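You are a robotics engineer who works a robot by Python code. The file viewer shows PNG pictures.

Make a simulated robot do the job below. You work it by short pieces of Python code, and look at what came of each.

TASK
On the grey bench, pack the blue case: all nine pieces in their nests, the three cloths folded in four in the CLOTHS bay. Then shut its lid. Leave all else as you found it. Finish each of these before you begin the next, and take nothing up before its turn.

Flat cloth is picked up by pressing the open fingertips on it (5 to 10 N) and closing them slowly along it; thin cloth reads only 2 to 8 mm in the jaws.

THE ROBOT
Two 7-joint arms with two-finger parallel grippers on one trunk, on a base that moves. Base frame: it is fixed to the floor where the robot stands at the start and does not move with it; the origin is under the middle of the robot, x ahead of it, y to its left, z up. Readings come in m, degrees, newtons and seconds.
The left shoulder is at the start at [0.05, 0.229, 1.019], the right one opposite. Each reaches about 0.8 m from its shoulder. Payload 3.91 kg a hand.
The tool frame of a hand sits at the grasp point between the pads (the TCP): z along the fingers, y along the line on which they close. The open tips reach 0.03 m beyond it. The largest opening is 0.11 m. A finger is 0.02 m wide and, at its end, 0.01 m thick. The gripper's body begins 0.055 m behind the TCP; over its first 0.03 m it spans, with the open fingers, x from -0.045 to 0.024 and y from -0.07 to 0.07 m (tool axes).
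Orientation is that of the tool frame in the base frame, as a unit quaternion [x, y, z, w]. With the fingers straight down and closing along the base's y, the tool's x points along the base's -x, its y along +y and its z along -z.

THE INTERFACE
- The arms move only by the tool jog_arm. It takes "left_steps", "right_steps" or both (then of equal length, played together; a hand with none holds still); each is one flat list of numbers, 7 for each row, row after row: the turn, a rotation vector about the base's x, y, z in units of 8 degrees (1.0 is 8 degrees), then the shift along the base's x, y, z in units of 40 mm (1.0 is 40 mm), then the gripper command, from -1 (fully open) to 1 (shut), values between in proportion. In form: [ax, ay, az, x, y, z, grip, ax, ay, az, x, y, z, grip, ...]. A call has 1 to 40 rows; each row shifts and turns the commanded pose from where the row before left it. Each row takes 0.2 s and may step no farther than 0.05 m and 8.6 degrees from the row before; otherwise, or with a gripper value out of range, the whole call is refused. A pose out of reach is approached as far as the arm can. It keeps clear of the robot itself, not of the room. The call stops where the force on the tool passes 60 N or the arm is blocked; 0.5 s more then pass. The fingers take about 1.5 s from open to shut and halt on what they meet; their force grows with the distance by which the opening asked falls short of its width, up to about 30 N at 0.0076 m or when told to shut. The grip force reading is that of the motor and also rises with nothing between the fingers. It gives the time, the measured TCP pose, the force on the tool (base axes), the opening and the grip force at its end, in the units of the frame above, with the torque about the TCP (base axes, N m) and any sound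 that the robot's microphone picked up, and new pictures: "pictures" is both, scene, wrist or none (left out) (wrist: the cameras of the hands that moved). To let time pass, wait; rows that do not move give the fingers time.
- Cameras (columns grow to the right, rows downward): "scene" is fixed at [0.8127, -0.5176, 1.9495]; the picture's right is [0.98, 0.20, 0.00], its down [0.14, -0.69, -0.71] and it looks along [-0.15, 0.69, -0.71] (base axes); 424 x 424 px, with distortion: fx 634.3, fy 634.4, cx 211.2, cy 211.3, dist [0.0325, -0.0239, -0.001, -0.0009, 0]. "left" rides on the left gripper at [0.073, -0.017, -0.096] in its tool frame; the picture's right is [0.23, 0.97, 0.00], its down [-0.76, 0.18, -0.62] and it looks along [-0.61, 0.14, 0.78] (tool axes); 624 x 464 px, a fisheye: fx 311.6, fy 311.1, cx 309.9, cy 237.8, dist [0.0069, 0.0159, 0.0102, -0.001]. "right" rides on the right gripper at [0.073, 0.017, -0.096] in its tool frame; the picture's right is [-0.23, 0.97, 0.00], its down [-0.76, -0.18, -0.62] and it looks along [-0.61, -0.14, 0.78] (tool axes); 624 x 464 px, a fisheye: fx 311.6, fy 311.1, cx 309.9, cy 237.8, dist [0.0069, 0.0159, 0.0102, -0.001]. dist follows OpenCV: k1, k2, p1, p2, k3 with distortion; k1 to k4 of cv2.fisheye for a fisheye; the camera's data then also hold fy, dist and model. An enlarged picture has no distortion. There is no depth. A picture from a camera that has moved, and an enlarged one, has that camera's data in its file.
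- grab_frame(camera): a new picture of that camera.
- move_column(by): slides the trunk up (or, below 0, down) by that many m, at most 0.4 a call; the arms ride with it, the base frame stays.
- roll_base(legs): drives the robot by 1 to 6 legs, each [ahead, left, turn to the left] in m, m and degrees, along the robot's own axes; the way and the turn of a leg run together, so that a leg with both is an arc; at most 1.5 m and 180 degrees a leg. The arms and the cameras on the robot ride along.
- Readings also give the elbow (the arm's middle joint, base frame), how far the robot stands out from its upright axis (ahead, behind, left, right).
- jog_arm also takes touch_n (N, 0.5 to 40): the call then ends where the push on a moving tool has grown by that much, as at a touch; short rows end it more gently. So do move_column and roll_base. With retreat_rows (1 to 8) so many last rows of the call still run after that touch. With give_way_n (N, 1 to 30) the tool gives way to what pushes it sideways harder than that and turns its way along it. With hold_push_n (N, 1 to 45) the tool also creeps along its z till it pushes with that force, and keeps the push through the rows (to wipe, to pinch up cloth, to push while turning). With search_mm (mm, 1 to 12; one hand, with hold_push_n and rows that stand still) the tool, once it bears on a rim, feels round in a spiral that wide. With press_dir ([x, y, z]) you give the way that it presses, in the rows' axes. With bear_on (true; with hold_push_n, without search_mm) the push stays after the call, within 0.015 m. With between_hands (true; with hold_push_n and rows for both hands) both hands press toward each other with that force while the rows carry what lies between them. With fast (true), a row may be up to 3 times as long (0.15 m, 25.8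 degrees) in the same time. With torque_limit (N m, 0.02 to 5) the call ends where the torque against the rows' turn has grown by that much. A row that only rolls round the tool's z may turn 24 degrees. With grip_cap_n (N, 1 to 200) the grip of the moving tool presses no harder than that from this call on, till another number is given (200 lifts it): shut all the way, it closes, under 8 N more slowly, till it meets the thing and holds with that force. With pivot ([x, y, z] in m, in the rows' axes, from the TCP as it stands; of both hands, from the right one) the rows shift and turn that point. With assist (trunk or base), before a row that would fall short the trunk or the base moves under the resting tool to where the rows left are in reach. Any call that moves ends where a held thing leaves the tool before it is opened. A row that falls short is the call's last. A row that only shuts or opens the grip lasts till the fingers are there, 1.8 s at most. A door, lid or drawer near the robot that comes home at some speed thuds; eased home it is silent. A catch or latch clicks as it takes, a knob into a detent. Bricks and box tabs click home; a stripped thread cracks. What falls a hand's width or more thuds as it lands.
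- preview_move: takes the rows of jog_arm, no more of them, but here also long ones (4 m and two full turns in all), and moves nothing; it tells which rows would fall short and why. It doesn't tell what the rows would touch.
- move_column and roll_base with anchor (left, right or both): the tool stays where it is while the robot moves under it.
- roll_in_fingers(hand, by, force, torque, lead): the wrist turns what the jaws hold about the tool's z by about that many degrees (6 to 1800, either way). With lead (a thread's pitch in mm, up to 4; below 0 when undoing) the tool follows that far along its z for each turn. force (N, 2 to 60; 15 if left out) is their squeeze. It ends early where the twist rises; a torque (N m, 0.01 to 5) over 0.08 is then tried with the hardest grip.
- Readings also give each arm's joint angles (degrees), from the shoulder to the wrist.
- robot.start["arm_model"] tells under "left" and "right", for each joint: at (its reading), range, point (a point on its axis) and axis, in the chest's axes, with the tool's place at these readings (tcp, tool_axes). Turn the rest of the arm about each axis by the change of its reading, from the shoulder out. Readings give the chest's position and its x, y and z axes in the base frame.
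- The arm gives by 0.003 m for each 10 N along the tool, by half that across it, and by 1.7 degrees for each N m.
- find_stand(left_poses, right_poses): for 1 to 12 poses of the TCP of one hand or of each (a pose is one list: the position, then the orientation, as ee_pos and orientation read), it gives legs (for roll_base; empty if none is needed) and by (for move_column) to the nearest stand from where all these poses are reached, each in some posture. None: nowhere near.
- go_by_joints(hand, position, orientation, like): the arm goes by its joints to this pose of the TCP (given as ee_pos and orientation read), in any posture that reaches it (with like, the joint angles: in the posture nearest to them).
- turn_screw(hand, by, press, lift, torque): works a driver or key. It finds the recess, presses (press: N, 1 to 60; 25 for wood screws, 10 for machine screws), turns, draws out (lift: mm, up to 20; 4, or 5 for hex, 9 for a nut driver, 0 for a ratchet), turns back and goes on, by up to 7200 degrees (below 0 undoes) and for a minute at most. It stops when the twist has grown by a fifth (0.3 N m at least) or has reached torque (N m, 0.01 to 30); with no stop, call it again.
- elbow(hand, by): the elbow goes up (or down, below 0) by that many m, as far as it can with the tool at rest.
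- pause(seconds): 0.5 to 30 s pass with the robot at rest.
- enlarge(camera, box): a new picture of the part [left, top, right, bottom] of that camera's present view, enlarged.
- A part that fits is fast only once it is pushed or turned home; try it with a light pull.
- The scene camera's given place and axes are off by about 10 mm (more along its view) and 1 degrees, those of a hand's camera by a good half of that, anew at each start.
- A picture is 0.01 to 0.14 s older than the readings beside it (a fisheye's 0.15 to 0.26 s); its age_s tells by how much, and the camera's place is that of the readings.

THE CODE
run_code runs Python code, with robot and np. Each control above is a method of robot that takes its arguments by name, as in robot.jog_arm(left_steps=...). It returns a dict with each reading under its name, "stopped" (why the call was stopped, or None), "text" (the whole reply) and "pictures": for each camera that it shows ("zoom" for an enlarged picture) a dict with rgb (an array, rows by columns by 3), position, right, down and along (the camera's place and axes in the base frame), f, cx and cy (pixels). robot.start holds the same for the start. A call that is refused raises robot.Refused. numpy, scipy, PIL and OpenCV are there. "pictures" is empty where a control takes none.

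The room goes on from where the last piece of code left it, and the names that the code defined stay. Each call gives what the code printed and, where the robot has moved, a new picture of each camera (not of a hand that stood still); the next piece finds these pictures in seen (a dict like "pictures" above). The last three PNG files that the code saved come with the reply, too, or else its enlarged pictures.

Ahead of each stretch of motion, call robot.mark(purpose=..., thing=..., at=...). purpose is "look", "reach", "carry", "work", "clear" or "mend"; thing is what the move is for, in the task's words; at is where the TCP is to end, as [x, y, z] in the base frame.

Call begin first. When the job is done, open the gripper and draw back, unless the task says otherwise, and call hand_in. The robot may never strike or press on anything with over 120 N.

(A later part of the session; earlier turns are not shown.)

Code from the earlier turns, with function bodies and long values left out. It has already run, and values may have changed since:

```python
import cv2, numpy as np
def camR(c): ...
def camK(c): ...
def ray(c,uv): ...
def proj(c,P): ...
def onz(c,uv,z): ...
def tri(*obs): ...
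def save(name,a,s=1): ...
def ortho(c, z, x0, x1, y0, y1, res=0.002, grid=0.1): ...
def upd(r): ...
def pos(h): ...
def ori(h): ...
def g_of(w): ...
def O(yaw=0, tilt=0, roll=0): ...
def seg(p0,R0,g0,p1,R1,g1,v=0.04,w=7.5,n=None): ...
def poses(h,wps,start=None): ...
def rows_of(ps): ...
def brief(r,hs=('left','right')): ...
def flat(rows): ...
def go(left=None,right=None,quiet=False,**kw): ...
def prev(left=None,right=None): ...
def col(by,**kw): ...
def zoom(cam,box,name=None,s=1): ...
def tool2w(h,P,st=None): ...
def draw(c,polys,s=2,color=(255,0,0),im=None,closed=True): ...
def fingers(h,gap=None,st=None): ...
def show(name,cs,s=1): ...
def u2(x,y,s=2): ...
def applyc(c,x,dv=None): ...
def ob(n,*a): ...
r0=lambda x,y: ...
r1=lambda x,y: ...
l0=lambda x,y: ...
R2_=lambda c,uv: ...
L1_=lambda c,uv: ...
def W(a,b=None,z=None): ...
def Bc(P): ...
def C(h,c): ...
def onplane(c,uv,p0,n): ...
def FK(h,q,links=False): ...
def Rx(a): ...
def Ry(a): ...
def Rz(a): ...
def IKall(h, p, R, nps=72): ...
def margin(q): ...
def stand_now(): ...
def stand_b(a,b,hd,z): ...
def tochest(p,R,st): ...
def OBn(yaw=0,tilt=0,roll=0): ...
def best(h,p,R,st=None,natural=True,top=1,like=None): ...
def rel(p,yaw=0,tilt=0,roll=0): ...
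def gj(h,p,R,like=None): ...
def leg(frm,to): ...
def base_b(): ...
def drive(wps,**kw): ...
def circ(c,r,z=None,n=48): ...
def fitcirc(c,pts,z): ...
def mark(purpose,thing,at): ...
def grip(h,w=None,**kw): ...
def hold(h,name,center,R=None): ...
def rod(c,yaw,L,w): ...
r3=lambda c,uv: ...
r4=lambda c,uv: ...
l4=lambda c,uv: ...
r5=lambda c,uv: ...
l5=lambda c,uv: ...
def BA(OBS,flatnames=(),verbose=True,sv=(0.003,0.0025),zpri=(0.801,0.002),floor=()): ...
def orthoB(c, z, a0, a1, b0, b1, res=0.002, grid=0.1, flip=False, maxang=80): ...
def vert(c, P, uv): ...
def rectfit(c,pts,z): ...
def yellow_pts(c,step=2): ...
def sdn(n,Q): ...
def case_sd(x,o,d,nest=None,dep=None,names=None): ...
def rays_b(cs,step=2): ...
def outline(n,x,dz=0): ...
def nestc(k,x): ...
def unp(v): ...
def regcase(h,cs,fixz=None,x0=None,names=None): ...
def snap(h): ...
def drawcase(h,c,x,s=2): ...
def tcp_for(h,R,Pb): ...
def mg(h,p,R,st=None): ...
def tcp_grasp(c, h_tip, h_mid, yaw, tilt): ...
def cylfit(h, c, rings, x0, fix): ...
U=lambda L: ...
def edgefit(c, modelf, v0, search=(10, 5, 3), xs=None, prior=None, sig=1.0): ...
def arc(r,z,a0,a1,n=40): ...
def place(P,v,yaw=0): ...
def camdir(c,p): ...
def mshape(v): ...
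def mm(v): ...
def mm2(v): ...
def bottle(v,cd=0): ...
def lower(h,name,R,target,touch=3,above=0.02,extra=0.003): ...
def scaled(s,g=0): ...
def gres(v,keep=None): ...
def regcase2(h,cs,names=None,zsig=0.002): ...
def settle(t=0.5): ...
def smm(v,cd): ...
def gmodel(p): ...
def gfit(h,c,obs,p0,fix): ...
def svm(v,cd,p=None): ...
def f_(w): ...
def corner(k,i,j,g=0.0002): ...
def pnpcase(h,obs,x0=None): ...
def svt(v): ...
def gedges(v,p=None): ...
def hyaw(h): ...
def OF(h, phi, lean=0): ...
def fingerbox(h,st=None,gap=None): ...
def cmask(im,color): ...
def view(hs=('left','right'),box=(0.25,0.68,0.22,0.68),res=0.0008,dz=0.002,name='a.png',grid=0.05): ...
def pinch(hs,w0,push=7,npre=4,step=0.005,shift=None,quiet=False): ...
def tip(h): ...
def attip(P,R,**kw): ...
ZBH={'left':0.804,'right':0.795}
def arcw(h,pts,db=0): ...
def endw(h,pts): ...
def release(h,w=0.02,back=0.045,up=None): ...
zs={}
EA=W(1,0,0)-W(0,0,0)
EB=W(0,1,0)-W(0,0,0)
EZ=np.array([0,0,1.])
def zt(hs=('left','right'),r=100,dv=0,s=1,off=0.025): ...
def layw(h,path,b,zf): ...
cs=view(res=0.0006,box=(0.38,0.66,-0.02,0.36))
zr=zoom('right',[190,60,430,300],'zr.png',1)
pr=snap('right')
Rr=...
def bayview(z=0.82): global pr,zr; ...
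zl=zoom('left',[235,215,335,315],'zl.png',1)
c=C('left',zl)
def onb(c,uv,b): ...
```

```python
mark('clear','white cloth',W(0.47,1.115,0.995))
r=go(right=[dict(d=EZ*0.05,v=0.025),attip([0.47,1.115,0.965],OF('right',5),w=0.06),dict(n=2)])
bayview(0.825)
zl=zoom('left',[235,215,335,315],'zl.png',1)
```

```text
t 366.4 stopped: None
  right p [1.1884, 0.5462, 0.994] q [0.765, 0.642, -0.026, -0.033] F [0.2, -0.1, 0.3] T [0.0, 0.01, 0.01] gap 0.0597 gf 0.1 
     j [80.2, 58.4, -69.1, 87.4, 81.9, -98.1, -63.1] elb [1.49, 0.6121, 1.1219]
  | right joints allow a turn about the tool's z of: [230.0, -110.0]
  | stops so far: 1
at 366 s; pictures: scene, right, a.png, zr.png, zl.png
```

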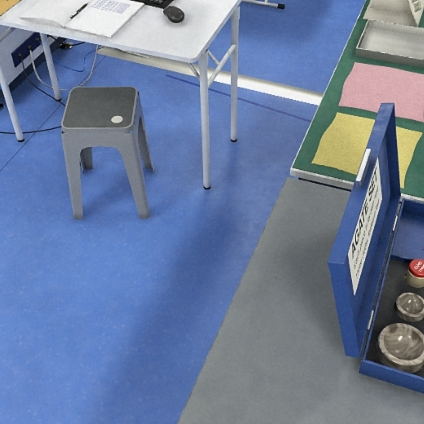

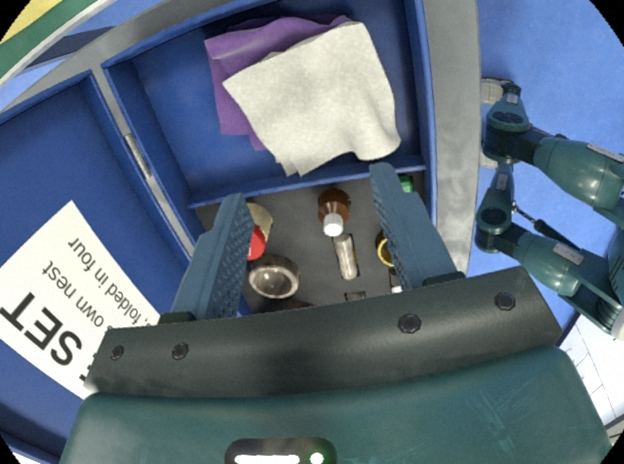

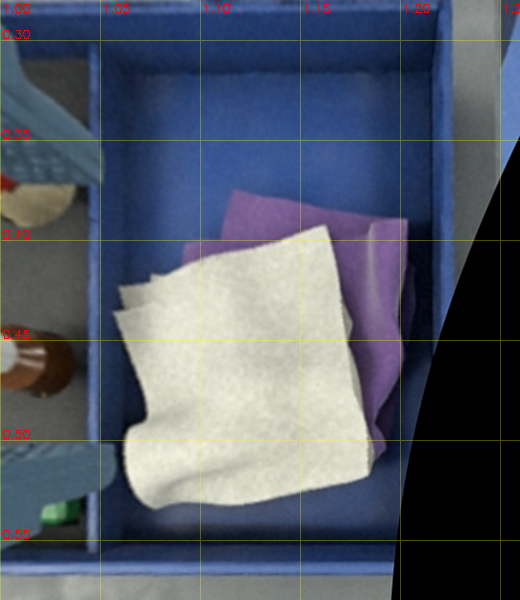

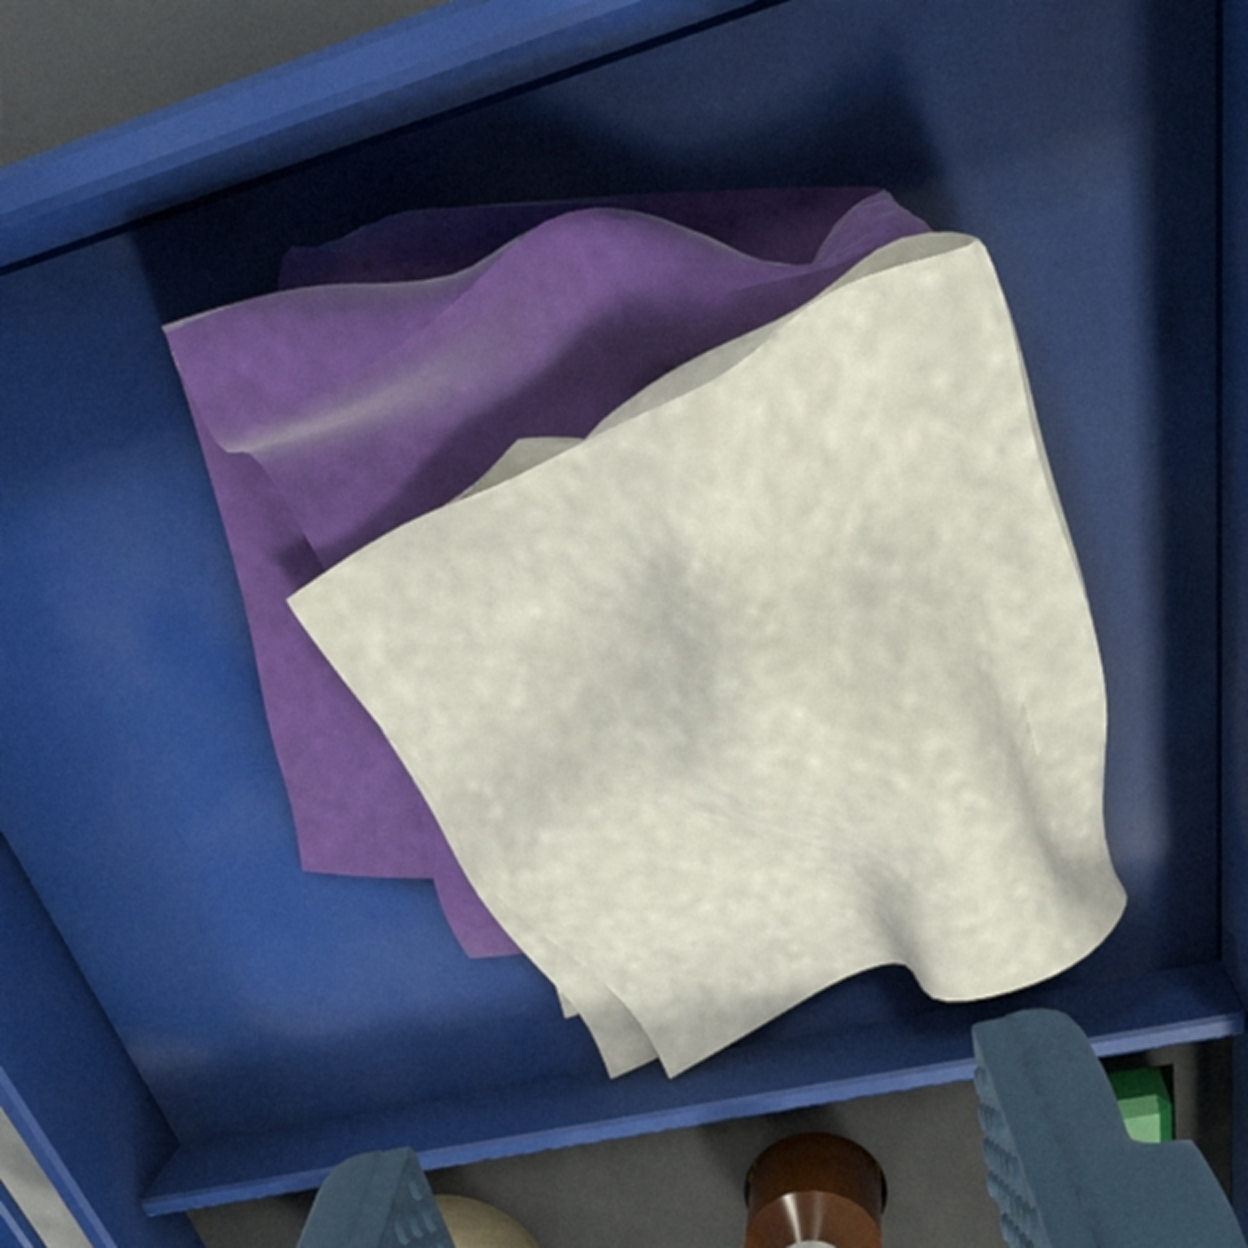

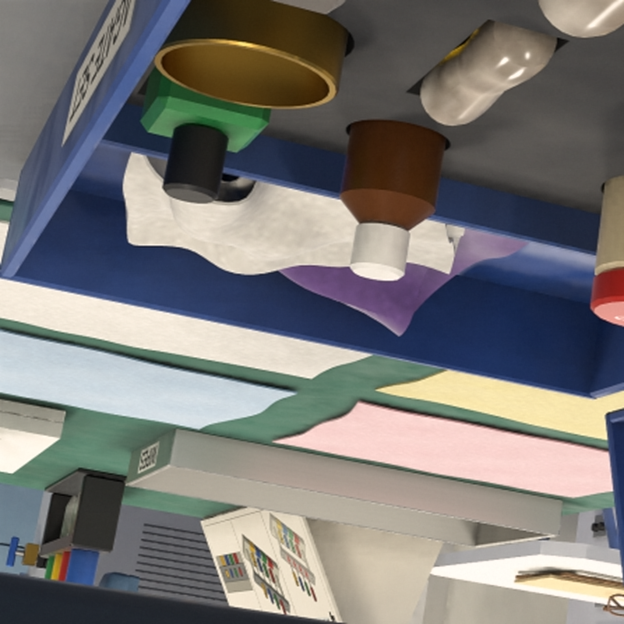

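```python
for aa in (0.91,):
    st=stand_b(aa,0.14,180,1.14)
    for h,b in (('left',0.0),('right',0.22)):
        for yaw in (180,):
            for tl in (15,25,35,45):
                R=OBn(yaw,tl); print(h,tl,[mg(h,Bc(attip([a,b,0.81],R)['p']),R,st) for a in (0.13,0.15,0.19,0.24)])
    for h,b in (('left',0.0),('right',0.22)):
        for ph in (15,25,35,45):
            R=OF(h,ph); print(h,'OF',ph,[mg(h,Bc(attip([a,b,0.81],R)['p']),R,st) for a in (0.13,0.15,0.19,0.24)])
```

```text
left 15 [None, None, None, 35]
left 25 [None, None, 23, 43]
left 35 [None, 9, 38, 47]
left 45 [13, 31, 43, 50]
right 15 [None, None, None, 26]
right 25 [None, None, 7, 34]
right 35 [None, None, 29, 39]
right 45 [None, 22, 34, 41]
left OF 15 [None, None, None, 35]
left OF 25 [None, None, 23, 43]
left OF 35 [None, 9, 38, 47]
left OF 45 [13, 31, 43, 50]
right OF 15 [None, None, None, 26]
right OF 25 [None, None, 7, 34]
right OF 35 [None, None, 29, 39]
right OF 45 [None, 22, 34, 41]
at 366 s; pictures: none, as the robot has not moved
```

```python
mark('reach','red cloth',W(0.33,0.11,0.97))
bb=base_b()[1]
r=go(left=[attip([0.52,bb-0.14,0.95],OF('left',15,0),w=0.04)],right=[attip([0.52,bb+0.12,0.95],OF('right',15,0),w=0.04)],quiet=True)
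r=drive([(0.915,0.13,180)])
settle(0.3); p0={h:snap(h) for h in ('left','right')}
r=go(left=[attip([0.29,0.0,0.92],OF('left',30,0)),dict(n=2)],right=[attip([0.29,0.23,0.92],OF('right',30,0)),dict(n=2)])
cs=view(res=0.0006,box=(0.05,0.35,-0.06,0.30),dz=0.01)
p1=cs
for h in ('left','right'):
    uv=proj(C(h,cs[h]),W(np.array([[0.185,0.11,0.81]])))[0]; print(uv)
    zs[h]=zoom(h,[max(uv[0]-130,0),max(uv[1]-130,0),min(uv[0]+130,624),uv[1]+130],'z'+h+'.png',2)
```

```text
legs [[0.069, 0.616, 0.3]]
t 373.9 stopped: None
  | stops so far: 1
base(bench) [  0.9138   0.1432 180.1   ] [0.5, 0.3, 0.48, 0.46] [1.4539, -0.4934, 1.1392]
Traceback (most recent call last):
  File "code152", line 5, in <module>
    settle(0.3); p0={h:snap(h) for h in ('left','right')}
    ~~~~~~^^^^^
  File "code68", line 2, in settle
    def settle(t=0.5): return upd(robot.pause(seconds=t))
                                  ~~~~~~~~~~~^^^^^^^^^^^
Refused: 0.3 is not a number from 0.5 to 30
at 374 s; pictures: scene, right, left
```

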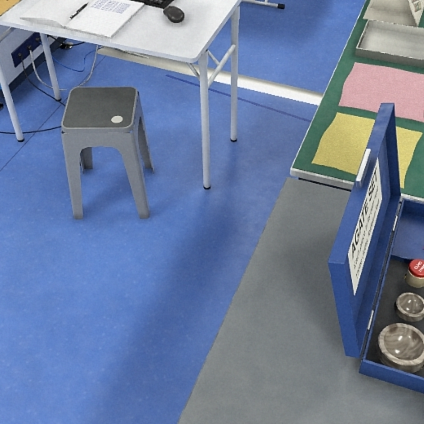

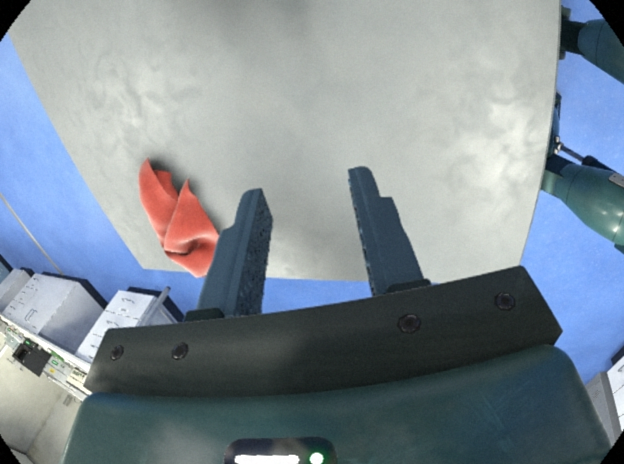

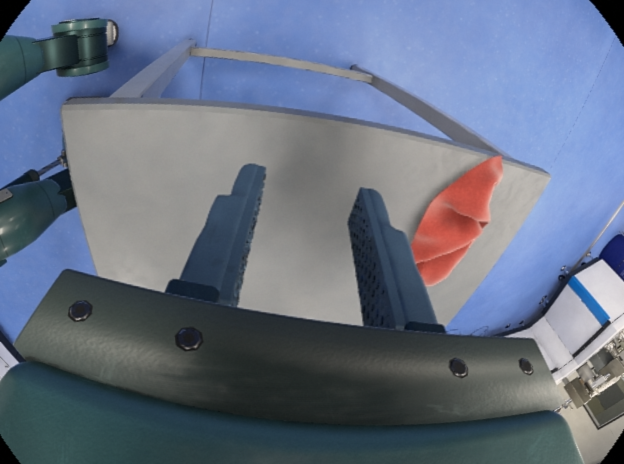

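```python
def zat(h,P,r=100,name=None,s=1):
    p=snap(h); uv=proj(C(h,p),W(np.array([P],float)))[0]
    return zoom(h,[max(uv[0]-r,0),max(uv[1]-r,0),min(uv[0]+r,624),min(uv[1]+r,464)],name,s)
z0={h:zat(h,(0.185,0.10,0.815),80) for h in ('left','right')}
save('a.png',np.hstack([z0[h]['rgb'] for h in ('left','right')]),1)
mark('reach','red cloth',W(0.30,0.14,0.95))
r=go(left=[attip([0.295,0.04,0.92],OF('left',15,0)),dict(n=2)],right=[attip([0.295,0.235,0.915],OF('right',15,0)),dict(n=2)])
z1={h:zat(h,(0.185,0.10,0.815),125,'z'+h+'.png',2) for h in ('left','right')}
```

```text
t 375.8 stopped: None
  left p [0.8381, -0.4843, 0.949] q [-0.639, 0.758, 0.099, -0.083] F [0.4, -0.1, 0.2] T [0.01, 0.03, 0.0] gap 0.0405 gf 0.1 
     j [94.7, 18.5, -99.4, 68.3, 85.6, -74.8, -38.8] elb [1.0572, -0.738, 1.1599]
  right p [0.8711, -0.2913, 0.9435] q [0.759, 0.638, -0.085, -0.099] F [0.5, -0.3, 0.4] T [0.05, 0.05, -0.01] gap 0.0395 gf 0.1 
     j [80.4, 18.6, -75.3, 68.9, 66.0, -87.3, -42.0] elb [1.165, -0.1289, 1.0928]
  | left joints allow a turn about the tool's z of: [130.0, -210.0]
  | right joints allow a turn about the tool's z of: [250.0, -130.0]
  | stops so far: 1
at 376 s; pictures: scene, right, left, a.png, zleft.png, zright.png
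```

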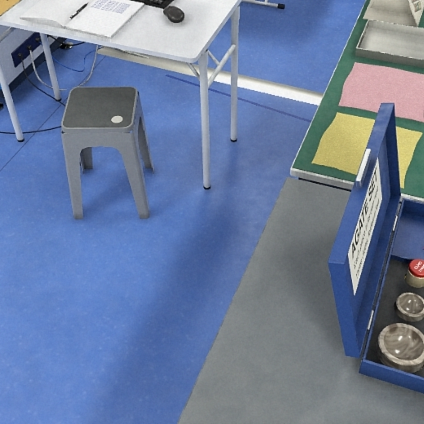

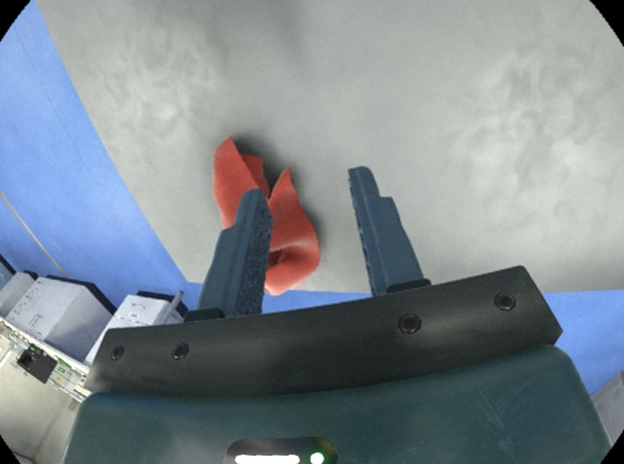

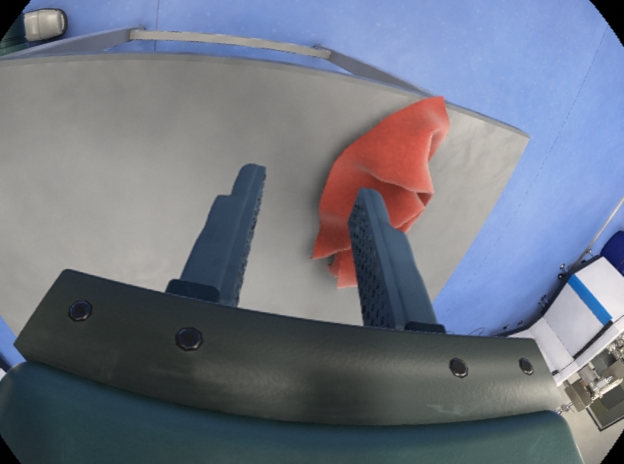

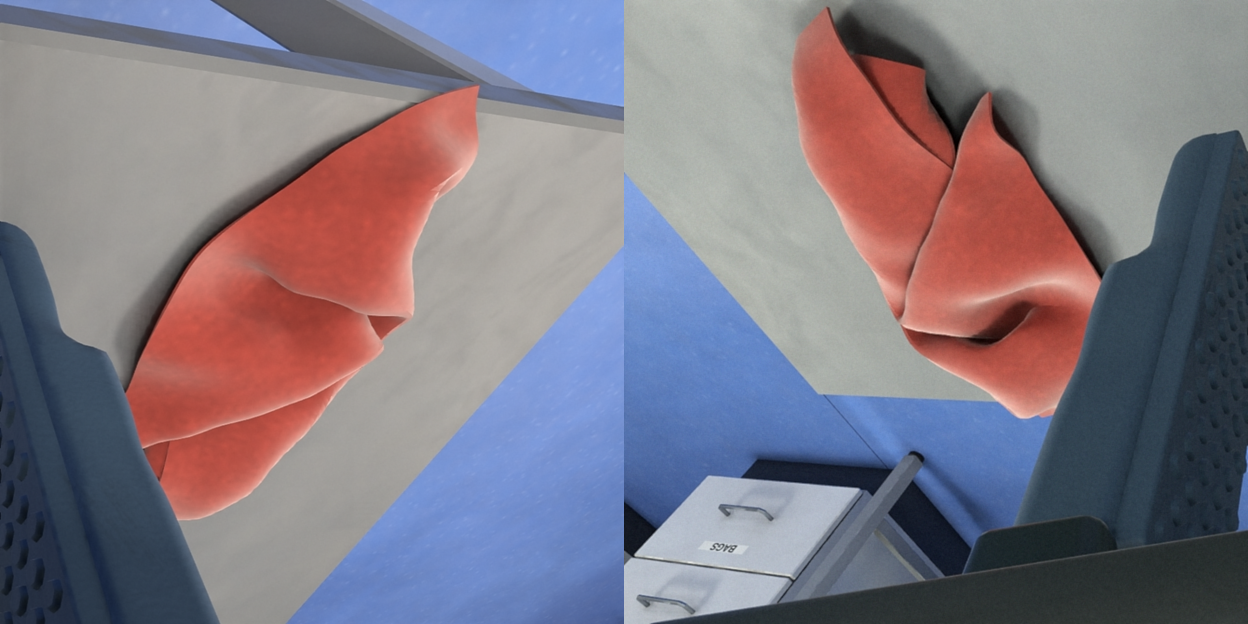

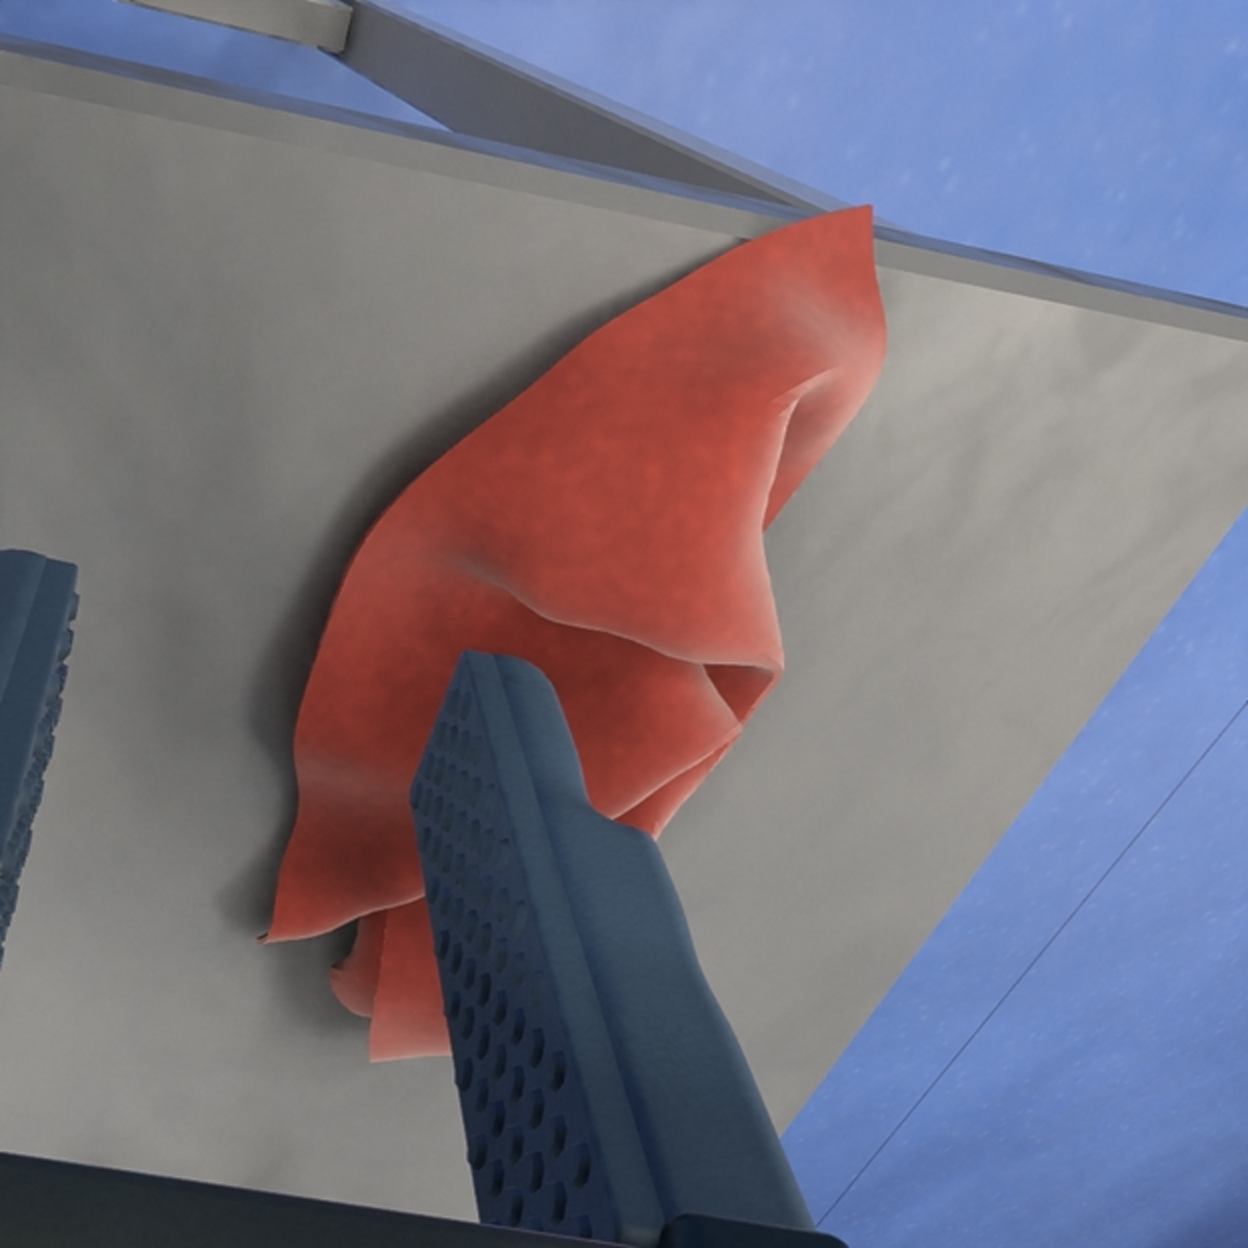

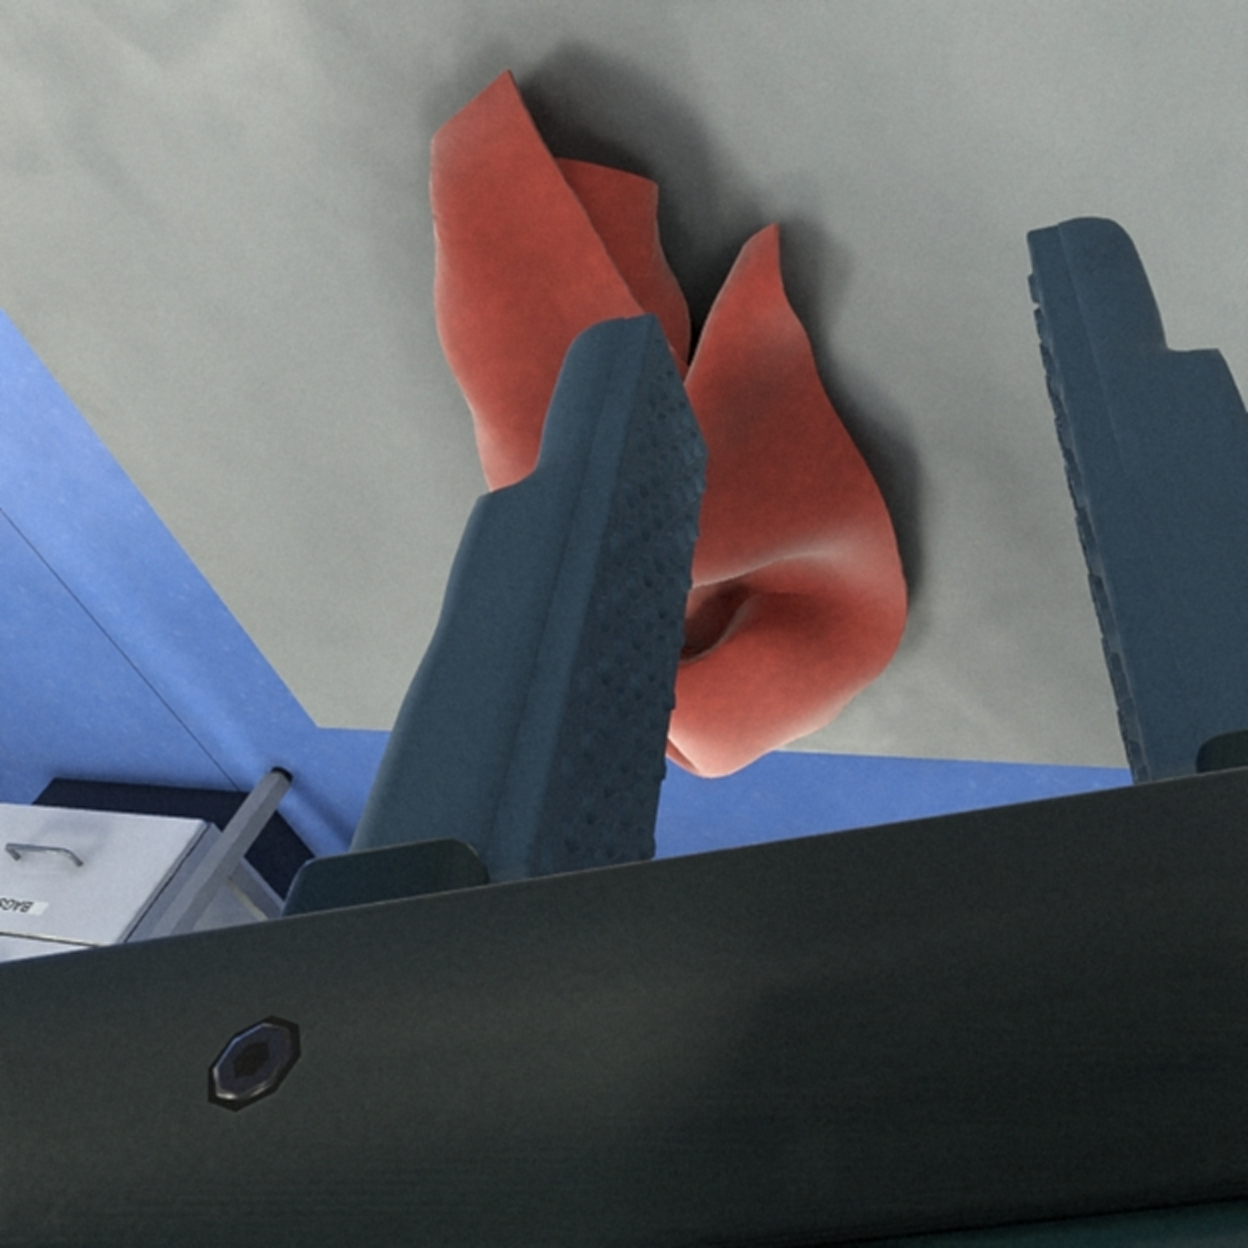

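```python
def T2(h,a,b,n):
    X,e=tri((C(h,z0[h]),a),(C(h,z1[h]),u2(*b))); P=Bc(X); print(h,n,P.round(4),'dz',round(X[2]-ZBH[h],4),e); return P
PA=T2('left',(478,86),(871,206),'A')
T2('left',(412,318),(781,668),'ridge1'); T2('left',(383,347),(739,727),'ridge2'); T2('left',(437,194),(785,402),'kink')
PB=T2('right',(366,93),(777,224),'B'); PC=T2('right',(204,8),(508,71),'C'); PD=T2('right',(298,68),(656,183),'D')
print('B left on plane',Bc(onz(C('left',z1['left']),u2(262,941),ZBH['left']+PB[2]-ZBH['right'])).round(4))
def curve(h,c0,c1):
    # match points of curve c1 (in z1, 2x px) with polyline c0 (in z0)
    A=C(h,z0[h]);B=C(h,z1[h]); c0=np.array(c0,float); t=np.linspace(0,len(c0)-1,400)
    D=np.stack([np.interp(t,np.arange(len(c0)),c0[:,i]) for i in (0,1)],1)
    for p in c1:
        res=[tri((A,tuple(d)),(B,u2(*p))) for d in D[::2]]
        er=[np.linalg.norm(proj(A,X[None])[0]-d) for (X,e),d in zip(res,D[::2])]
        X=res[int(np.argmin(er))][0]; print(p,Bc(X).round(4),'dz',round(X[2]-ZBH[h],4),round(min(er),2))
curve('left',[(478,86),(440,94),(400,111),(350,140),(300,175),(250,210),(205,246),(180,283),(150,340),(127,390)],[(800,220),(720,255),(620,315),(520,392),(420,475),(360,545),(320,640)])
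print('right near edge')
curve('right',[(366,93),(370,115),(376,137),(400,160),(425,200),(450,240),(478,280)],[(781,280),(800,320),(825,390),(870,470),(893,530)])
print('right far edge of B flap')
curve('right',[(366,93),(352,105),(338,135),(325,180),(308,228),(290,270),(280,318)],[(750,240),(725,290),(695,360)])
print('left far edge of A flap')
curve('left',[(478,86),(477,120),(478,150),(465,175),(440,197)],[(875,270),(886,330),(870,400)])
```

```text
left A [ 0.1547 -0.0075  0.8105] dz 0.0065 [0.0015, 0.0015]
left ridge1 [0.1542 0.0717 0.8468] dz 0.0428 [0.0008, 0.0008]
left ridge2 [0.155  0.0876 0.8453] dz 0.0413 [0.0007, 0.0007]
left kink [0.1779 0.0224 0.8397] dz 0.0357 [0.0007, 0.0007]
right B [0.2363 0.195  0.8003] dz 0.0053 [0.0002, 0.0002]
right C [0.1928 0.236  0.8058] dz 0.0108 [0.0001, 0.0001]
right D [0.213  0.2075 0.8009] dz 0.0059 [0.0, 0.0]
B left on plane [0.23   0.1855 0.8093]
(800, 220) [ 0.1653 -0.0005  0.8055] dz 0.0015 0.43
(720, 255) [0.1805 0.0077 0.8073] dz 0.0033 0.14
(620, 315) [0.1986 0.0204 0.8107] dz 0.0067 0.58
(520, 392) [0.2145 0.0367 0.8126] dz 0.0086 0.36
(420, 475) [0.2302 0.0552 0.8138] dz 0.0098 0.34
(360, 545) [0.239  0.0702 0.8156] dz 0.0116 0.42
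(320, 640) [0.2431 0.0902 0.819 ] dz 0.015 0.09
right near edge
(781, 280) [0.2351 0.1842 0.8037] dz 0.0087 0.05
(800, 320) [0.238  0.176  0.8067] dz 0.0117 0.09
(825, 390) [0.2358 0.1533 0.8   ] dz 0.005 0.12
(870, 470) [0.2439 0.1351 0.8065] dz 0.0115 0.25
(893, 530) [0.2442 0.1146 0.8042] dz 0.0092 0.18
right far edge of B flap
(750, 240) [0.2276 0.1905 0.7969] dz 0.0019 0.0
(725, 290) [0.2237 0.185  0.8075] dz 0.0125 0.12
(695, 360) [0.215  0.1726 0.8144] dz 0.0194 0.12
left far edge of A flap
(875, 270) [0.161  0.0018 0.8259] dz 0.0219 0.01
(886, 330) [0.15   0.0115 0.8237] dz 0.0197 0.0
(870, 400) [0.1382 0.0263 0.8162] dz 0.0122 0.15
at 376 s; pictures: none, as the robot has not moved
```

```python
for yaw in (55,65,75):
    for ph in (15,22,30):
        for ln in (0,-10,-20):
            R=OBn(yaw,ln,ph); print(yaw,ph,ln,R.apply([0,0,1])@np.array([EA,EB,EZ]).T,[mg('left',Bc(attip([0.19,0.025,z],R)['p']),R) for z in (0.806,0.85)])
for ph in (5,10,15,20):
    R=OF('right',ph); print(ph,[mg('right',Bc(attip([0.22,0.158,z],R)['p']),R) for z in (0.798,0.85)])
for zc in (1.14,1.08,1.02,0.96):
    st=stand_b(0.914,0.143,180,zc)
    print(zc,[mg('left',Bc(attip([0.19,0.025,0.806],OBn(65,-10,ph))['p']),OBn(65,-10,ph),st) for ph in (5,10,15,20,25)],[mg('right',Bc(attip([0.22,0.158,0.798],OF('right',ph))['p']),OF('right',ph),st) for ph in (0,5,10,15)])
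```

```text
55 15 0 [-0.212   0.1485 -0.9659] [None, None]
55 15 -10 [-0.3082  0.0111 -0.9513] [None, None]
55 15 -20 [-0.4015 -0.1222 -0.9077] [None, 10]
55 22 0 [-0.3069  0.2149 -0.9272] [None, None]
55 22 -10 [-0.3992  0.083  -0.9131] [11, 21]
55 22 -20 [-0.4887 -0.0449 -0.8713] [25, 30]
55 30 0 [-0.4096  0.2868 -0.866 ] [18, 26]
55 30 -10 [-0.4958  0.1636 -0.8529] [31, 37]
55 30 -20 [-0.5795  0.0442 -0.8138] [35, 38]
65 15 0 [-0.2346  0.1094 -0.9659] [None, None]
65 15 -10 [-0.3055 -0.0426 -0.9513] [None, None]
65 15 -20 [-0.3742 -0.19   -0.9077] [None, None]
65 22 0 [-0.3395  0.1583 -0.9272] [None, 5]
65 22 -10 [-0.4076  0.0124 -0.9131] [9, 20]
65 22 -20 [-0.4735 -0.1291 -0.8713] [17, 26]
65 30 0 [-0.4532  0.2113 -0.866 ] [26, 32]
65 30 -10 [-0.5167  0.075  -0.8529] [32, 36]
65 30 -20 [-0.5783 -0.0571 -0.8138] [32, 34]
75 15 0 [-0.25    0.067  -0.9659] [None, None]
75 15 -10 [-0.2934 -0.095  -0.9513] [None, None]
75 15 -20 [-0.3355 -0.2521 -0.9077] [None, None]
75 22 0 [-0.3618  0.097  -0.9272] [None, 12]
75 22 -10 [-0.4035 -0.0586 -0.9131] [None, 16]
75 22 -20 [-0.4439 -0.2094 -0.8713] [None, 15]
75 30 0 [-0.483   0.1294 -0.866 ] [29, 35]
75 30 -10 [-0.5219 -0.0159 -0.8529] [30, 33]
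75 30 -20 [-0.5596 -0.1567 -0.8138] [27, 30]
5 [None, None]
10 [None, None]
15 [None, None]
20 [None, None]
1.14 [None, None, None, None, 21] [None, None, None, None]
1.08 [None, None, None, 16, 30] [None, None, None, None]
1.02 [None, None, None, 20, 33] [None, None, None, None]
0.96 [None, None, None, 18, 33] [None, None, None, None]
at 376 s; pictures: none, as the robot has not moved
```

```python
for ph in (20,25,30,35):
    for ln in (0,10,20):
        R=OF('right',ph,ln); print(ph,ln,[mg('right',Bc(attip([a,0.158,z],R)['p']),R) for a,z in ((0.225,0.798),(0.225,0.85),(0.26,0.95),(0.32,1.06))])
for ph in (26,30):
    R=OBn(62,-5,ph); print(ph,[mg('left',Bc(attip([a,0.025,z],R)['p']),R) for a,z in ((0.19,0.806),(0.19,0.85),(0.25,0.95),(0.32,1.06))])
```

```text
20 0 [None, 12, 26, 32]
20 10 [15, 22, 32, 38]
20 20 [23, 28, 38, 44]
25 0 [16, 20, 29, 34]
25 10 [24, 27, 35, 40]
25 20 [29, 32, 40, 46]
30 0 [21, 24, 31, 36]
30 10 [27, 30, 37, 42]
30 20 [32, 35, 42, 47]
35 0 [24, 27, 33, 38]
35 10 [30, 32, 39, 43]
35 20 [34, 37, 43, 49]
26 [19, 27, 47, 44]
30 [28, 35, 50, 46]
at 376 s; pictures: none, as the robot has not moved
```

```python
RL=OBn(62,-5,29); RR=OF('right',24,8)
mark('reach','red cloth',W(0.225,0.09,0.87))
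r=go(left=[attip([0.213,0.016,0.85],RL,w=0.036,v=0.03),dict(n=2)],right=[attip([0.25,0.160,0.838],RR,w=0.034,v=0.03),dict(n=2)])
z2={'left':zat('left',(0.19,0.025,0.815),130,'zleft.png',2),'right':zat('right',(0.225,0.17,0.805),130,'zright.png',2)}
```

```text
t 377.3 stopped: None
  left p [0.7584, -0.4997, 0.8755] q [-0.415, 0.874, 0.205, -0.151] F [0.8, 0.4, 0.5] T [-0.06, 0.02, 0.06] gap 0.0365 gf 0.1 
     j [84.3, 18.9, -99.9, 54.8, 81.1, -49.6, -78.1] elb [1.059, -0.7399, 1.1059]
  right p [0.8182, -0.3563, 0.8657] q [0.755, 0.619, -0.182, -0.117] F [0.4, -0.1, 0.5] T [0.01, 0.0, 0.0] gap 0.0336 gf 0.1 
     j [73.3, 7.2, -77.8, 53.8, 58.0, -66.4, -40.5] elb [1.153, -0.1889, 1.054]
  | left joints allow a turn about the tool's z of: [90.0, -250.0]
  | right joints allow a turn about the tool's z of: [240.0, -130.0]
  | stops so far: 1
at 377 s; pictures: scene, right, left, zleft.png, zright.png
```

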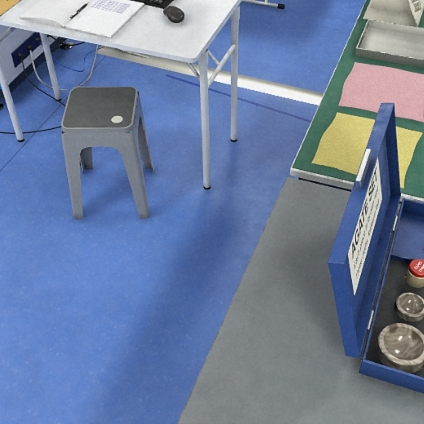

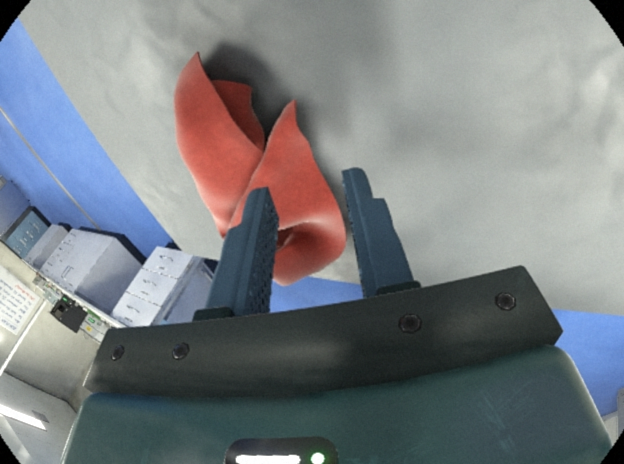

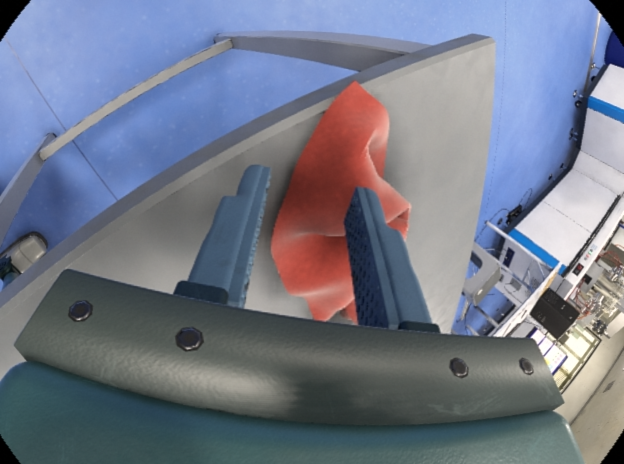

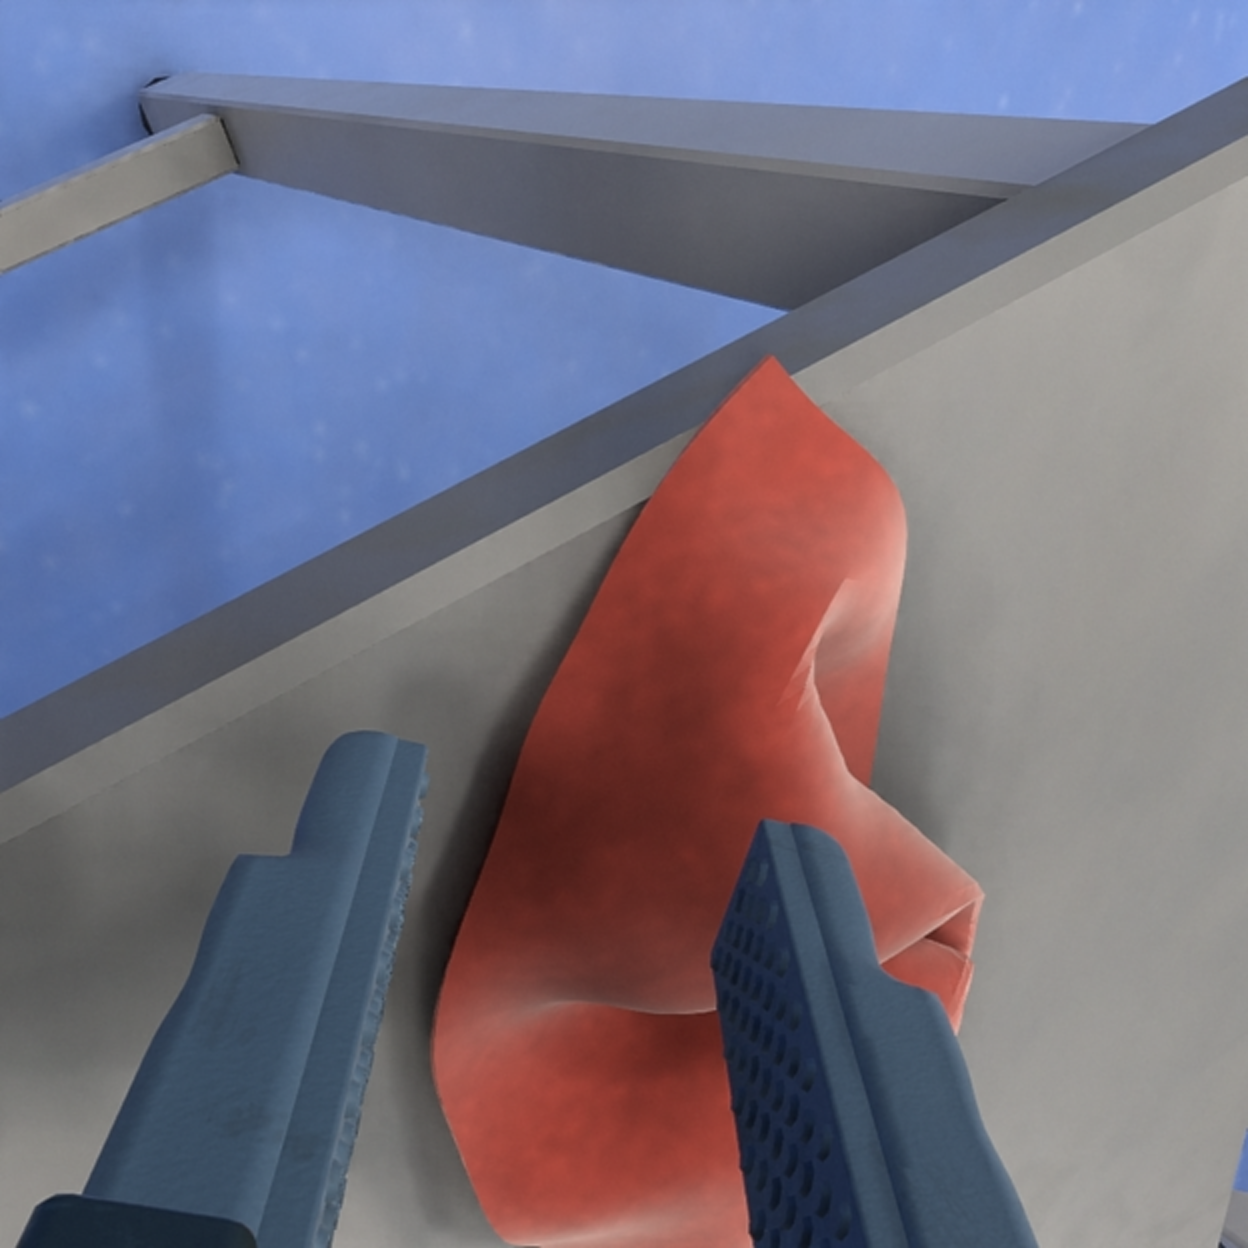

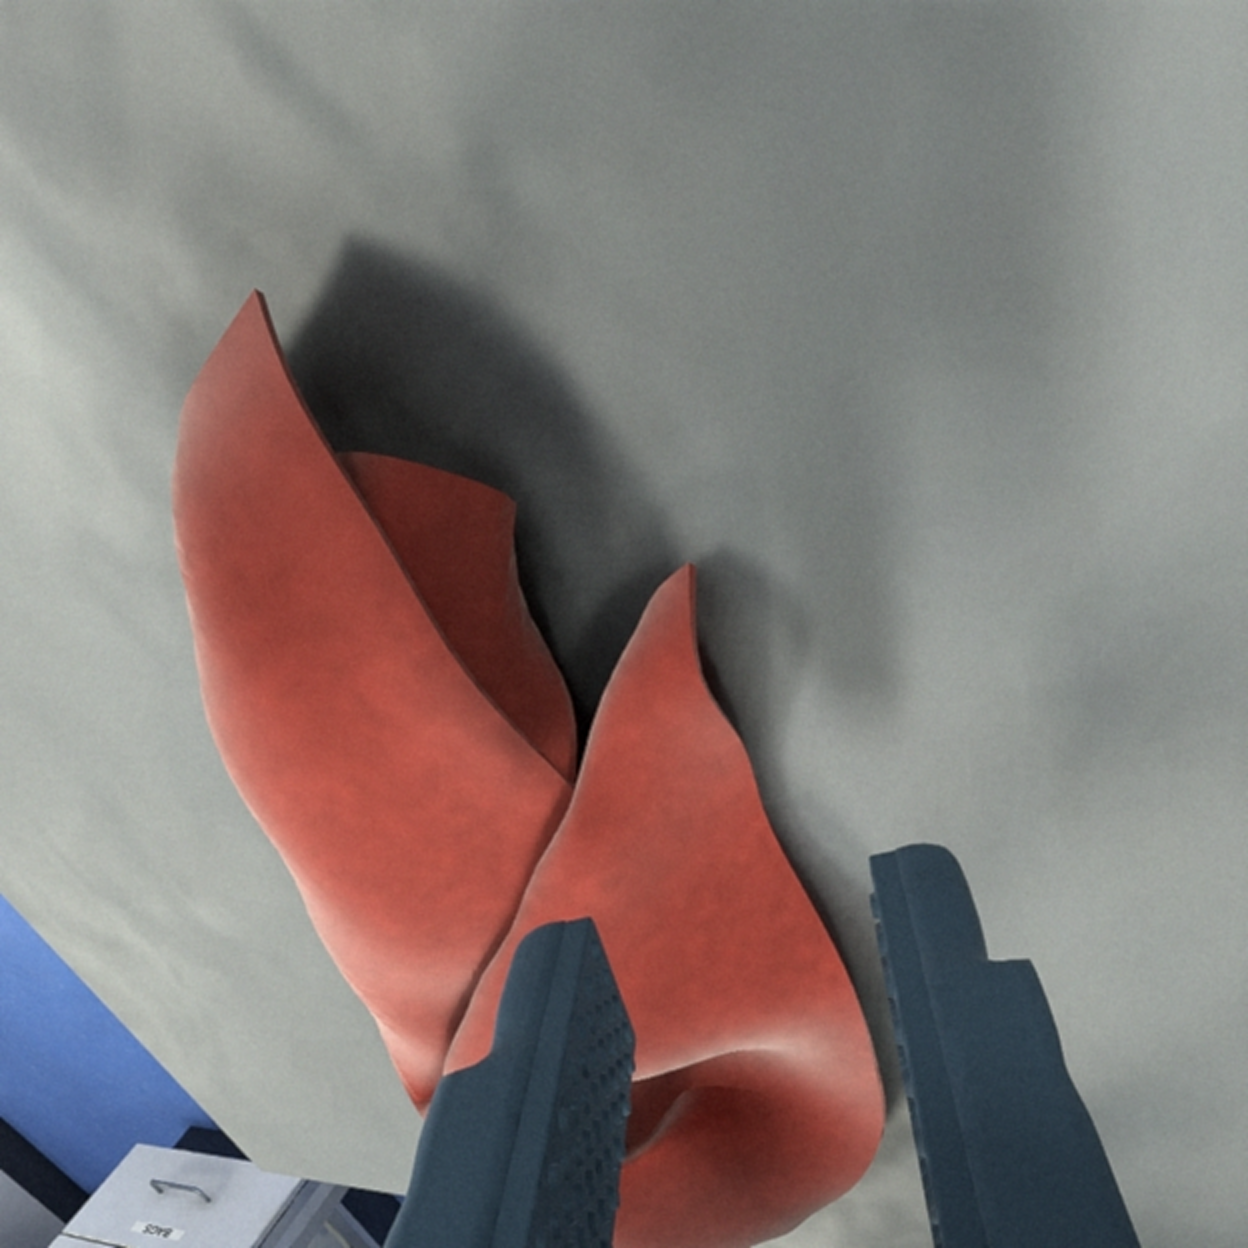

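```python
def curve2(h,zA,c0,zB,c1):
    A=C(h,zA);B=C(h,zB); c0=np.array([u2(*p) for p in c0]); t=np.linspace(0,len(c0)-1,200)
    D=np.stack([np.interp(t,np.arange(len(c0)),c0[:,i]) for i in (0,1)],1)
    for p in c1:
        res=[tri((A,tuple(d)),(B,u2(*p)))[0] for d in D]
        er=[np.linalg.norm(proj(A,X[None])[0]-d) for X,d in zip(res,D)]
        X=res[int(np.argmin(er))]; print(p,Bc(X).round(4),'dz',round(X[2]-ZBH[h],4),round(min(er),2),' plane .005:',Bc(onz(B,u2(*p),ZBH[h]+0.005)).round(4)[:2])
for h,a,b,n in [('left',(871,206),(771,356),'A'),('left',(781,668),(982,895),'r1'),('right',(777,224),(693,565),'B'),('right',(508,71),(257,290),'C'),('right',(656,183),(516,502),'D')]:
    X,e=tri((C(h,z1[h]),u2(*a)),(C(h,z2[h]),u2(*b))); print(n,Bc(X).round(4),round(X[2]-ZBH[h],4),e)
curve2('left',z1['left'],[(871,206),(800,220),(720,255),(620,315),(520,392),(420,475),(360,545),(320,640)],z2['left'],[(700,428),(650,500),(605,585),(565,660),(530,730),(490,850),(450,970)])
print()
curve2('right',z1['right'],[(777,224),(781,280),(800,320),(825,390),(870,470),(893,530),(907,600)],z2['right'],[(695,640),(708,690),(742,745),(765,812),(810,900),(850,980)])
print()
for p in [(650,605),(610,690),(575,780),(545,860),(510,930)]:
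    print(p,[Bc(onz(C('right',z2['right']),u2(*p),ZBH['right']+dz)).round(4)[:2] for dz in (0.01,0.02)])
print('bench end', [Bc(onz(C('left',z2['left']),u2(*p),ZBH['left'])).round(4) for p in [(650,498),(830,402),(400,630)]])
```

```text
A [ 0.1475 -0.0052  0.8012] -0.0028 [0.0, 0.0]
r1 [0.1412 0.0795 0.8346] 0.0306 [0.0005, 0.0005]
B [0.2312 0.1897 0.7906] -0.0044 [0.0008, 0.0008]
C [0.1884 0.2337 0.8   ] 0.005 [0.0007, 0.0007]
D [0.2054 0.2012 0.7889] -0.0061 [0.001, 0.001]
(700, 428) [ 0.1604 -0.0005  0.8008] dz -0.0032 0.03  plane .005: [ 0.1651 -0.0043]
(650, 500) [0.171  0.0048 0.8023] dz -0.0017 0.1  plane .005: [0.1745 0.0014]
(605, 585) [-1.7719  2.4203 -3.5286] dz -4.3326 0.0  plane .005: [0.1839 0.0094]
(565, 660) [0.1923 0.0171 0.8083] dz 0.0043 0.02  plane .005: [0.1926 0.0167]
(530, 730) [0.1981 0.0293 0.801 ] dz -0.003 0.01  plane .005: [0.2008 0.024 ]
(490, 850) [0.2152 0.0317 0.8187] dz 0.0147 0.0  plane .005: [0.2128 0.0391]
(450, 970) [0.229  0.039  0.8281] dz 0.0241 0.01  plane .005: [0.226  0.0559]

(695, 640) [0.2359 0.1852 0.8053] dz 0.0103 0.15  plane .005: [0.2328 0.1827]
(708, 690) [0.2424 0.1841 0.8167] dz 0.0217 0.05  plane .005: [0.2322 0.1752]
(742, 745) [0.2361 0.1674 0.8021] dz 0.0071 0.02  plane .005: [0.2349 0.1661]
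(765, 812) [0.2373 0.157  0.8036] dz 0.0086 0.27  plane .005: [0.2352 0.1544]
(810, 900) [0.2426 0.1433 0.8075] dz 0.0125 0.07  plane .005: [0.2384 0.1372]
(850, 980) [0.2433 0.1232 0.8036] dz 0.0086 0.13  plane .005: [0.2414 0.1197]

(650, 605) [array([0.2308, 0.1904]), array([0.2373, 0.1948])]
(610, 690) [array([0.2197, 0.1791]), array([0.227 , 0.1843])]
(575, 780) [array([0.207 , 0.1646]), array([0.2153, 0.171 ])]
(545, 860) [array([0.1938, 0.1493]), array([0.203 , 0.1569])]
(510, 930) [array([0.178 , 0.1334]), array([0.1885, 0.1421])]
bench end [array([0.1719, 0.0037, 0.804 ]), array([0.1405, 0.0033, 0.804 ]), array([0.2121, 0.004 , 0.804 ])]
at 377 s; pictures: none, as the robot has not moved
```

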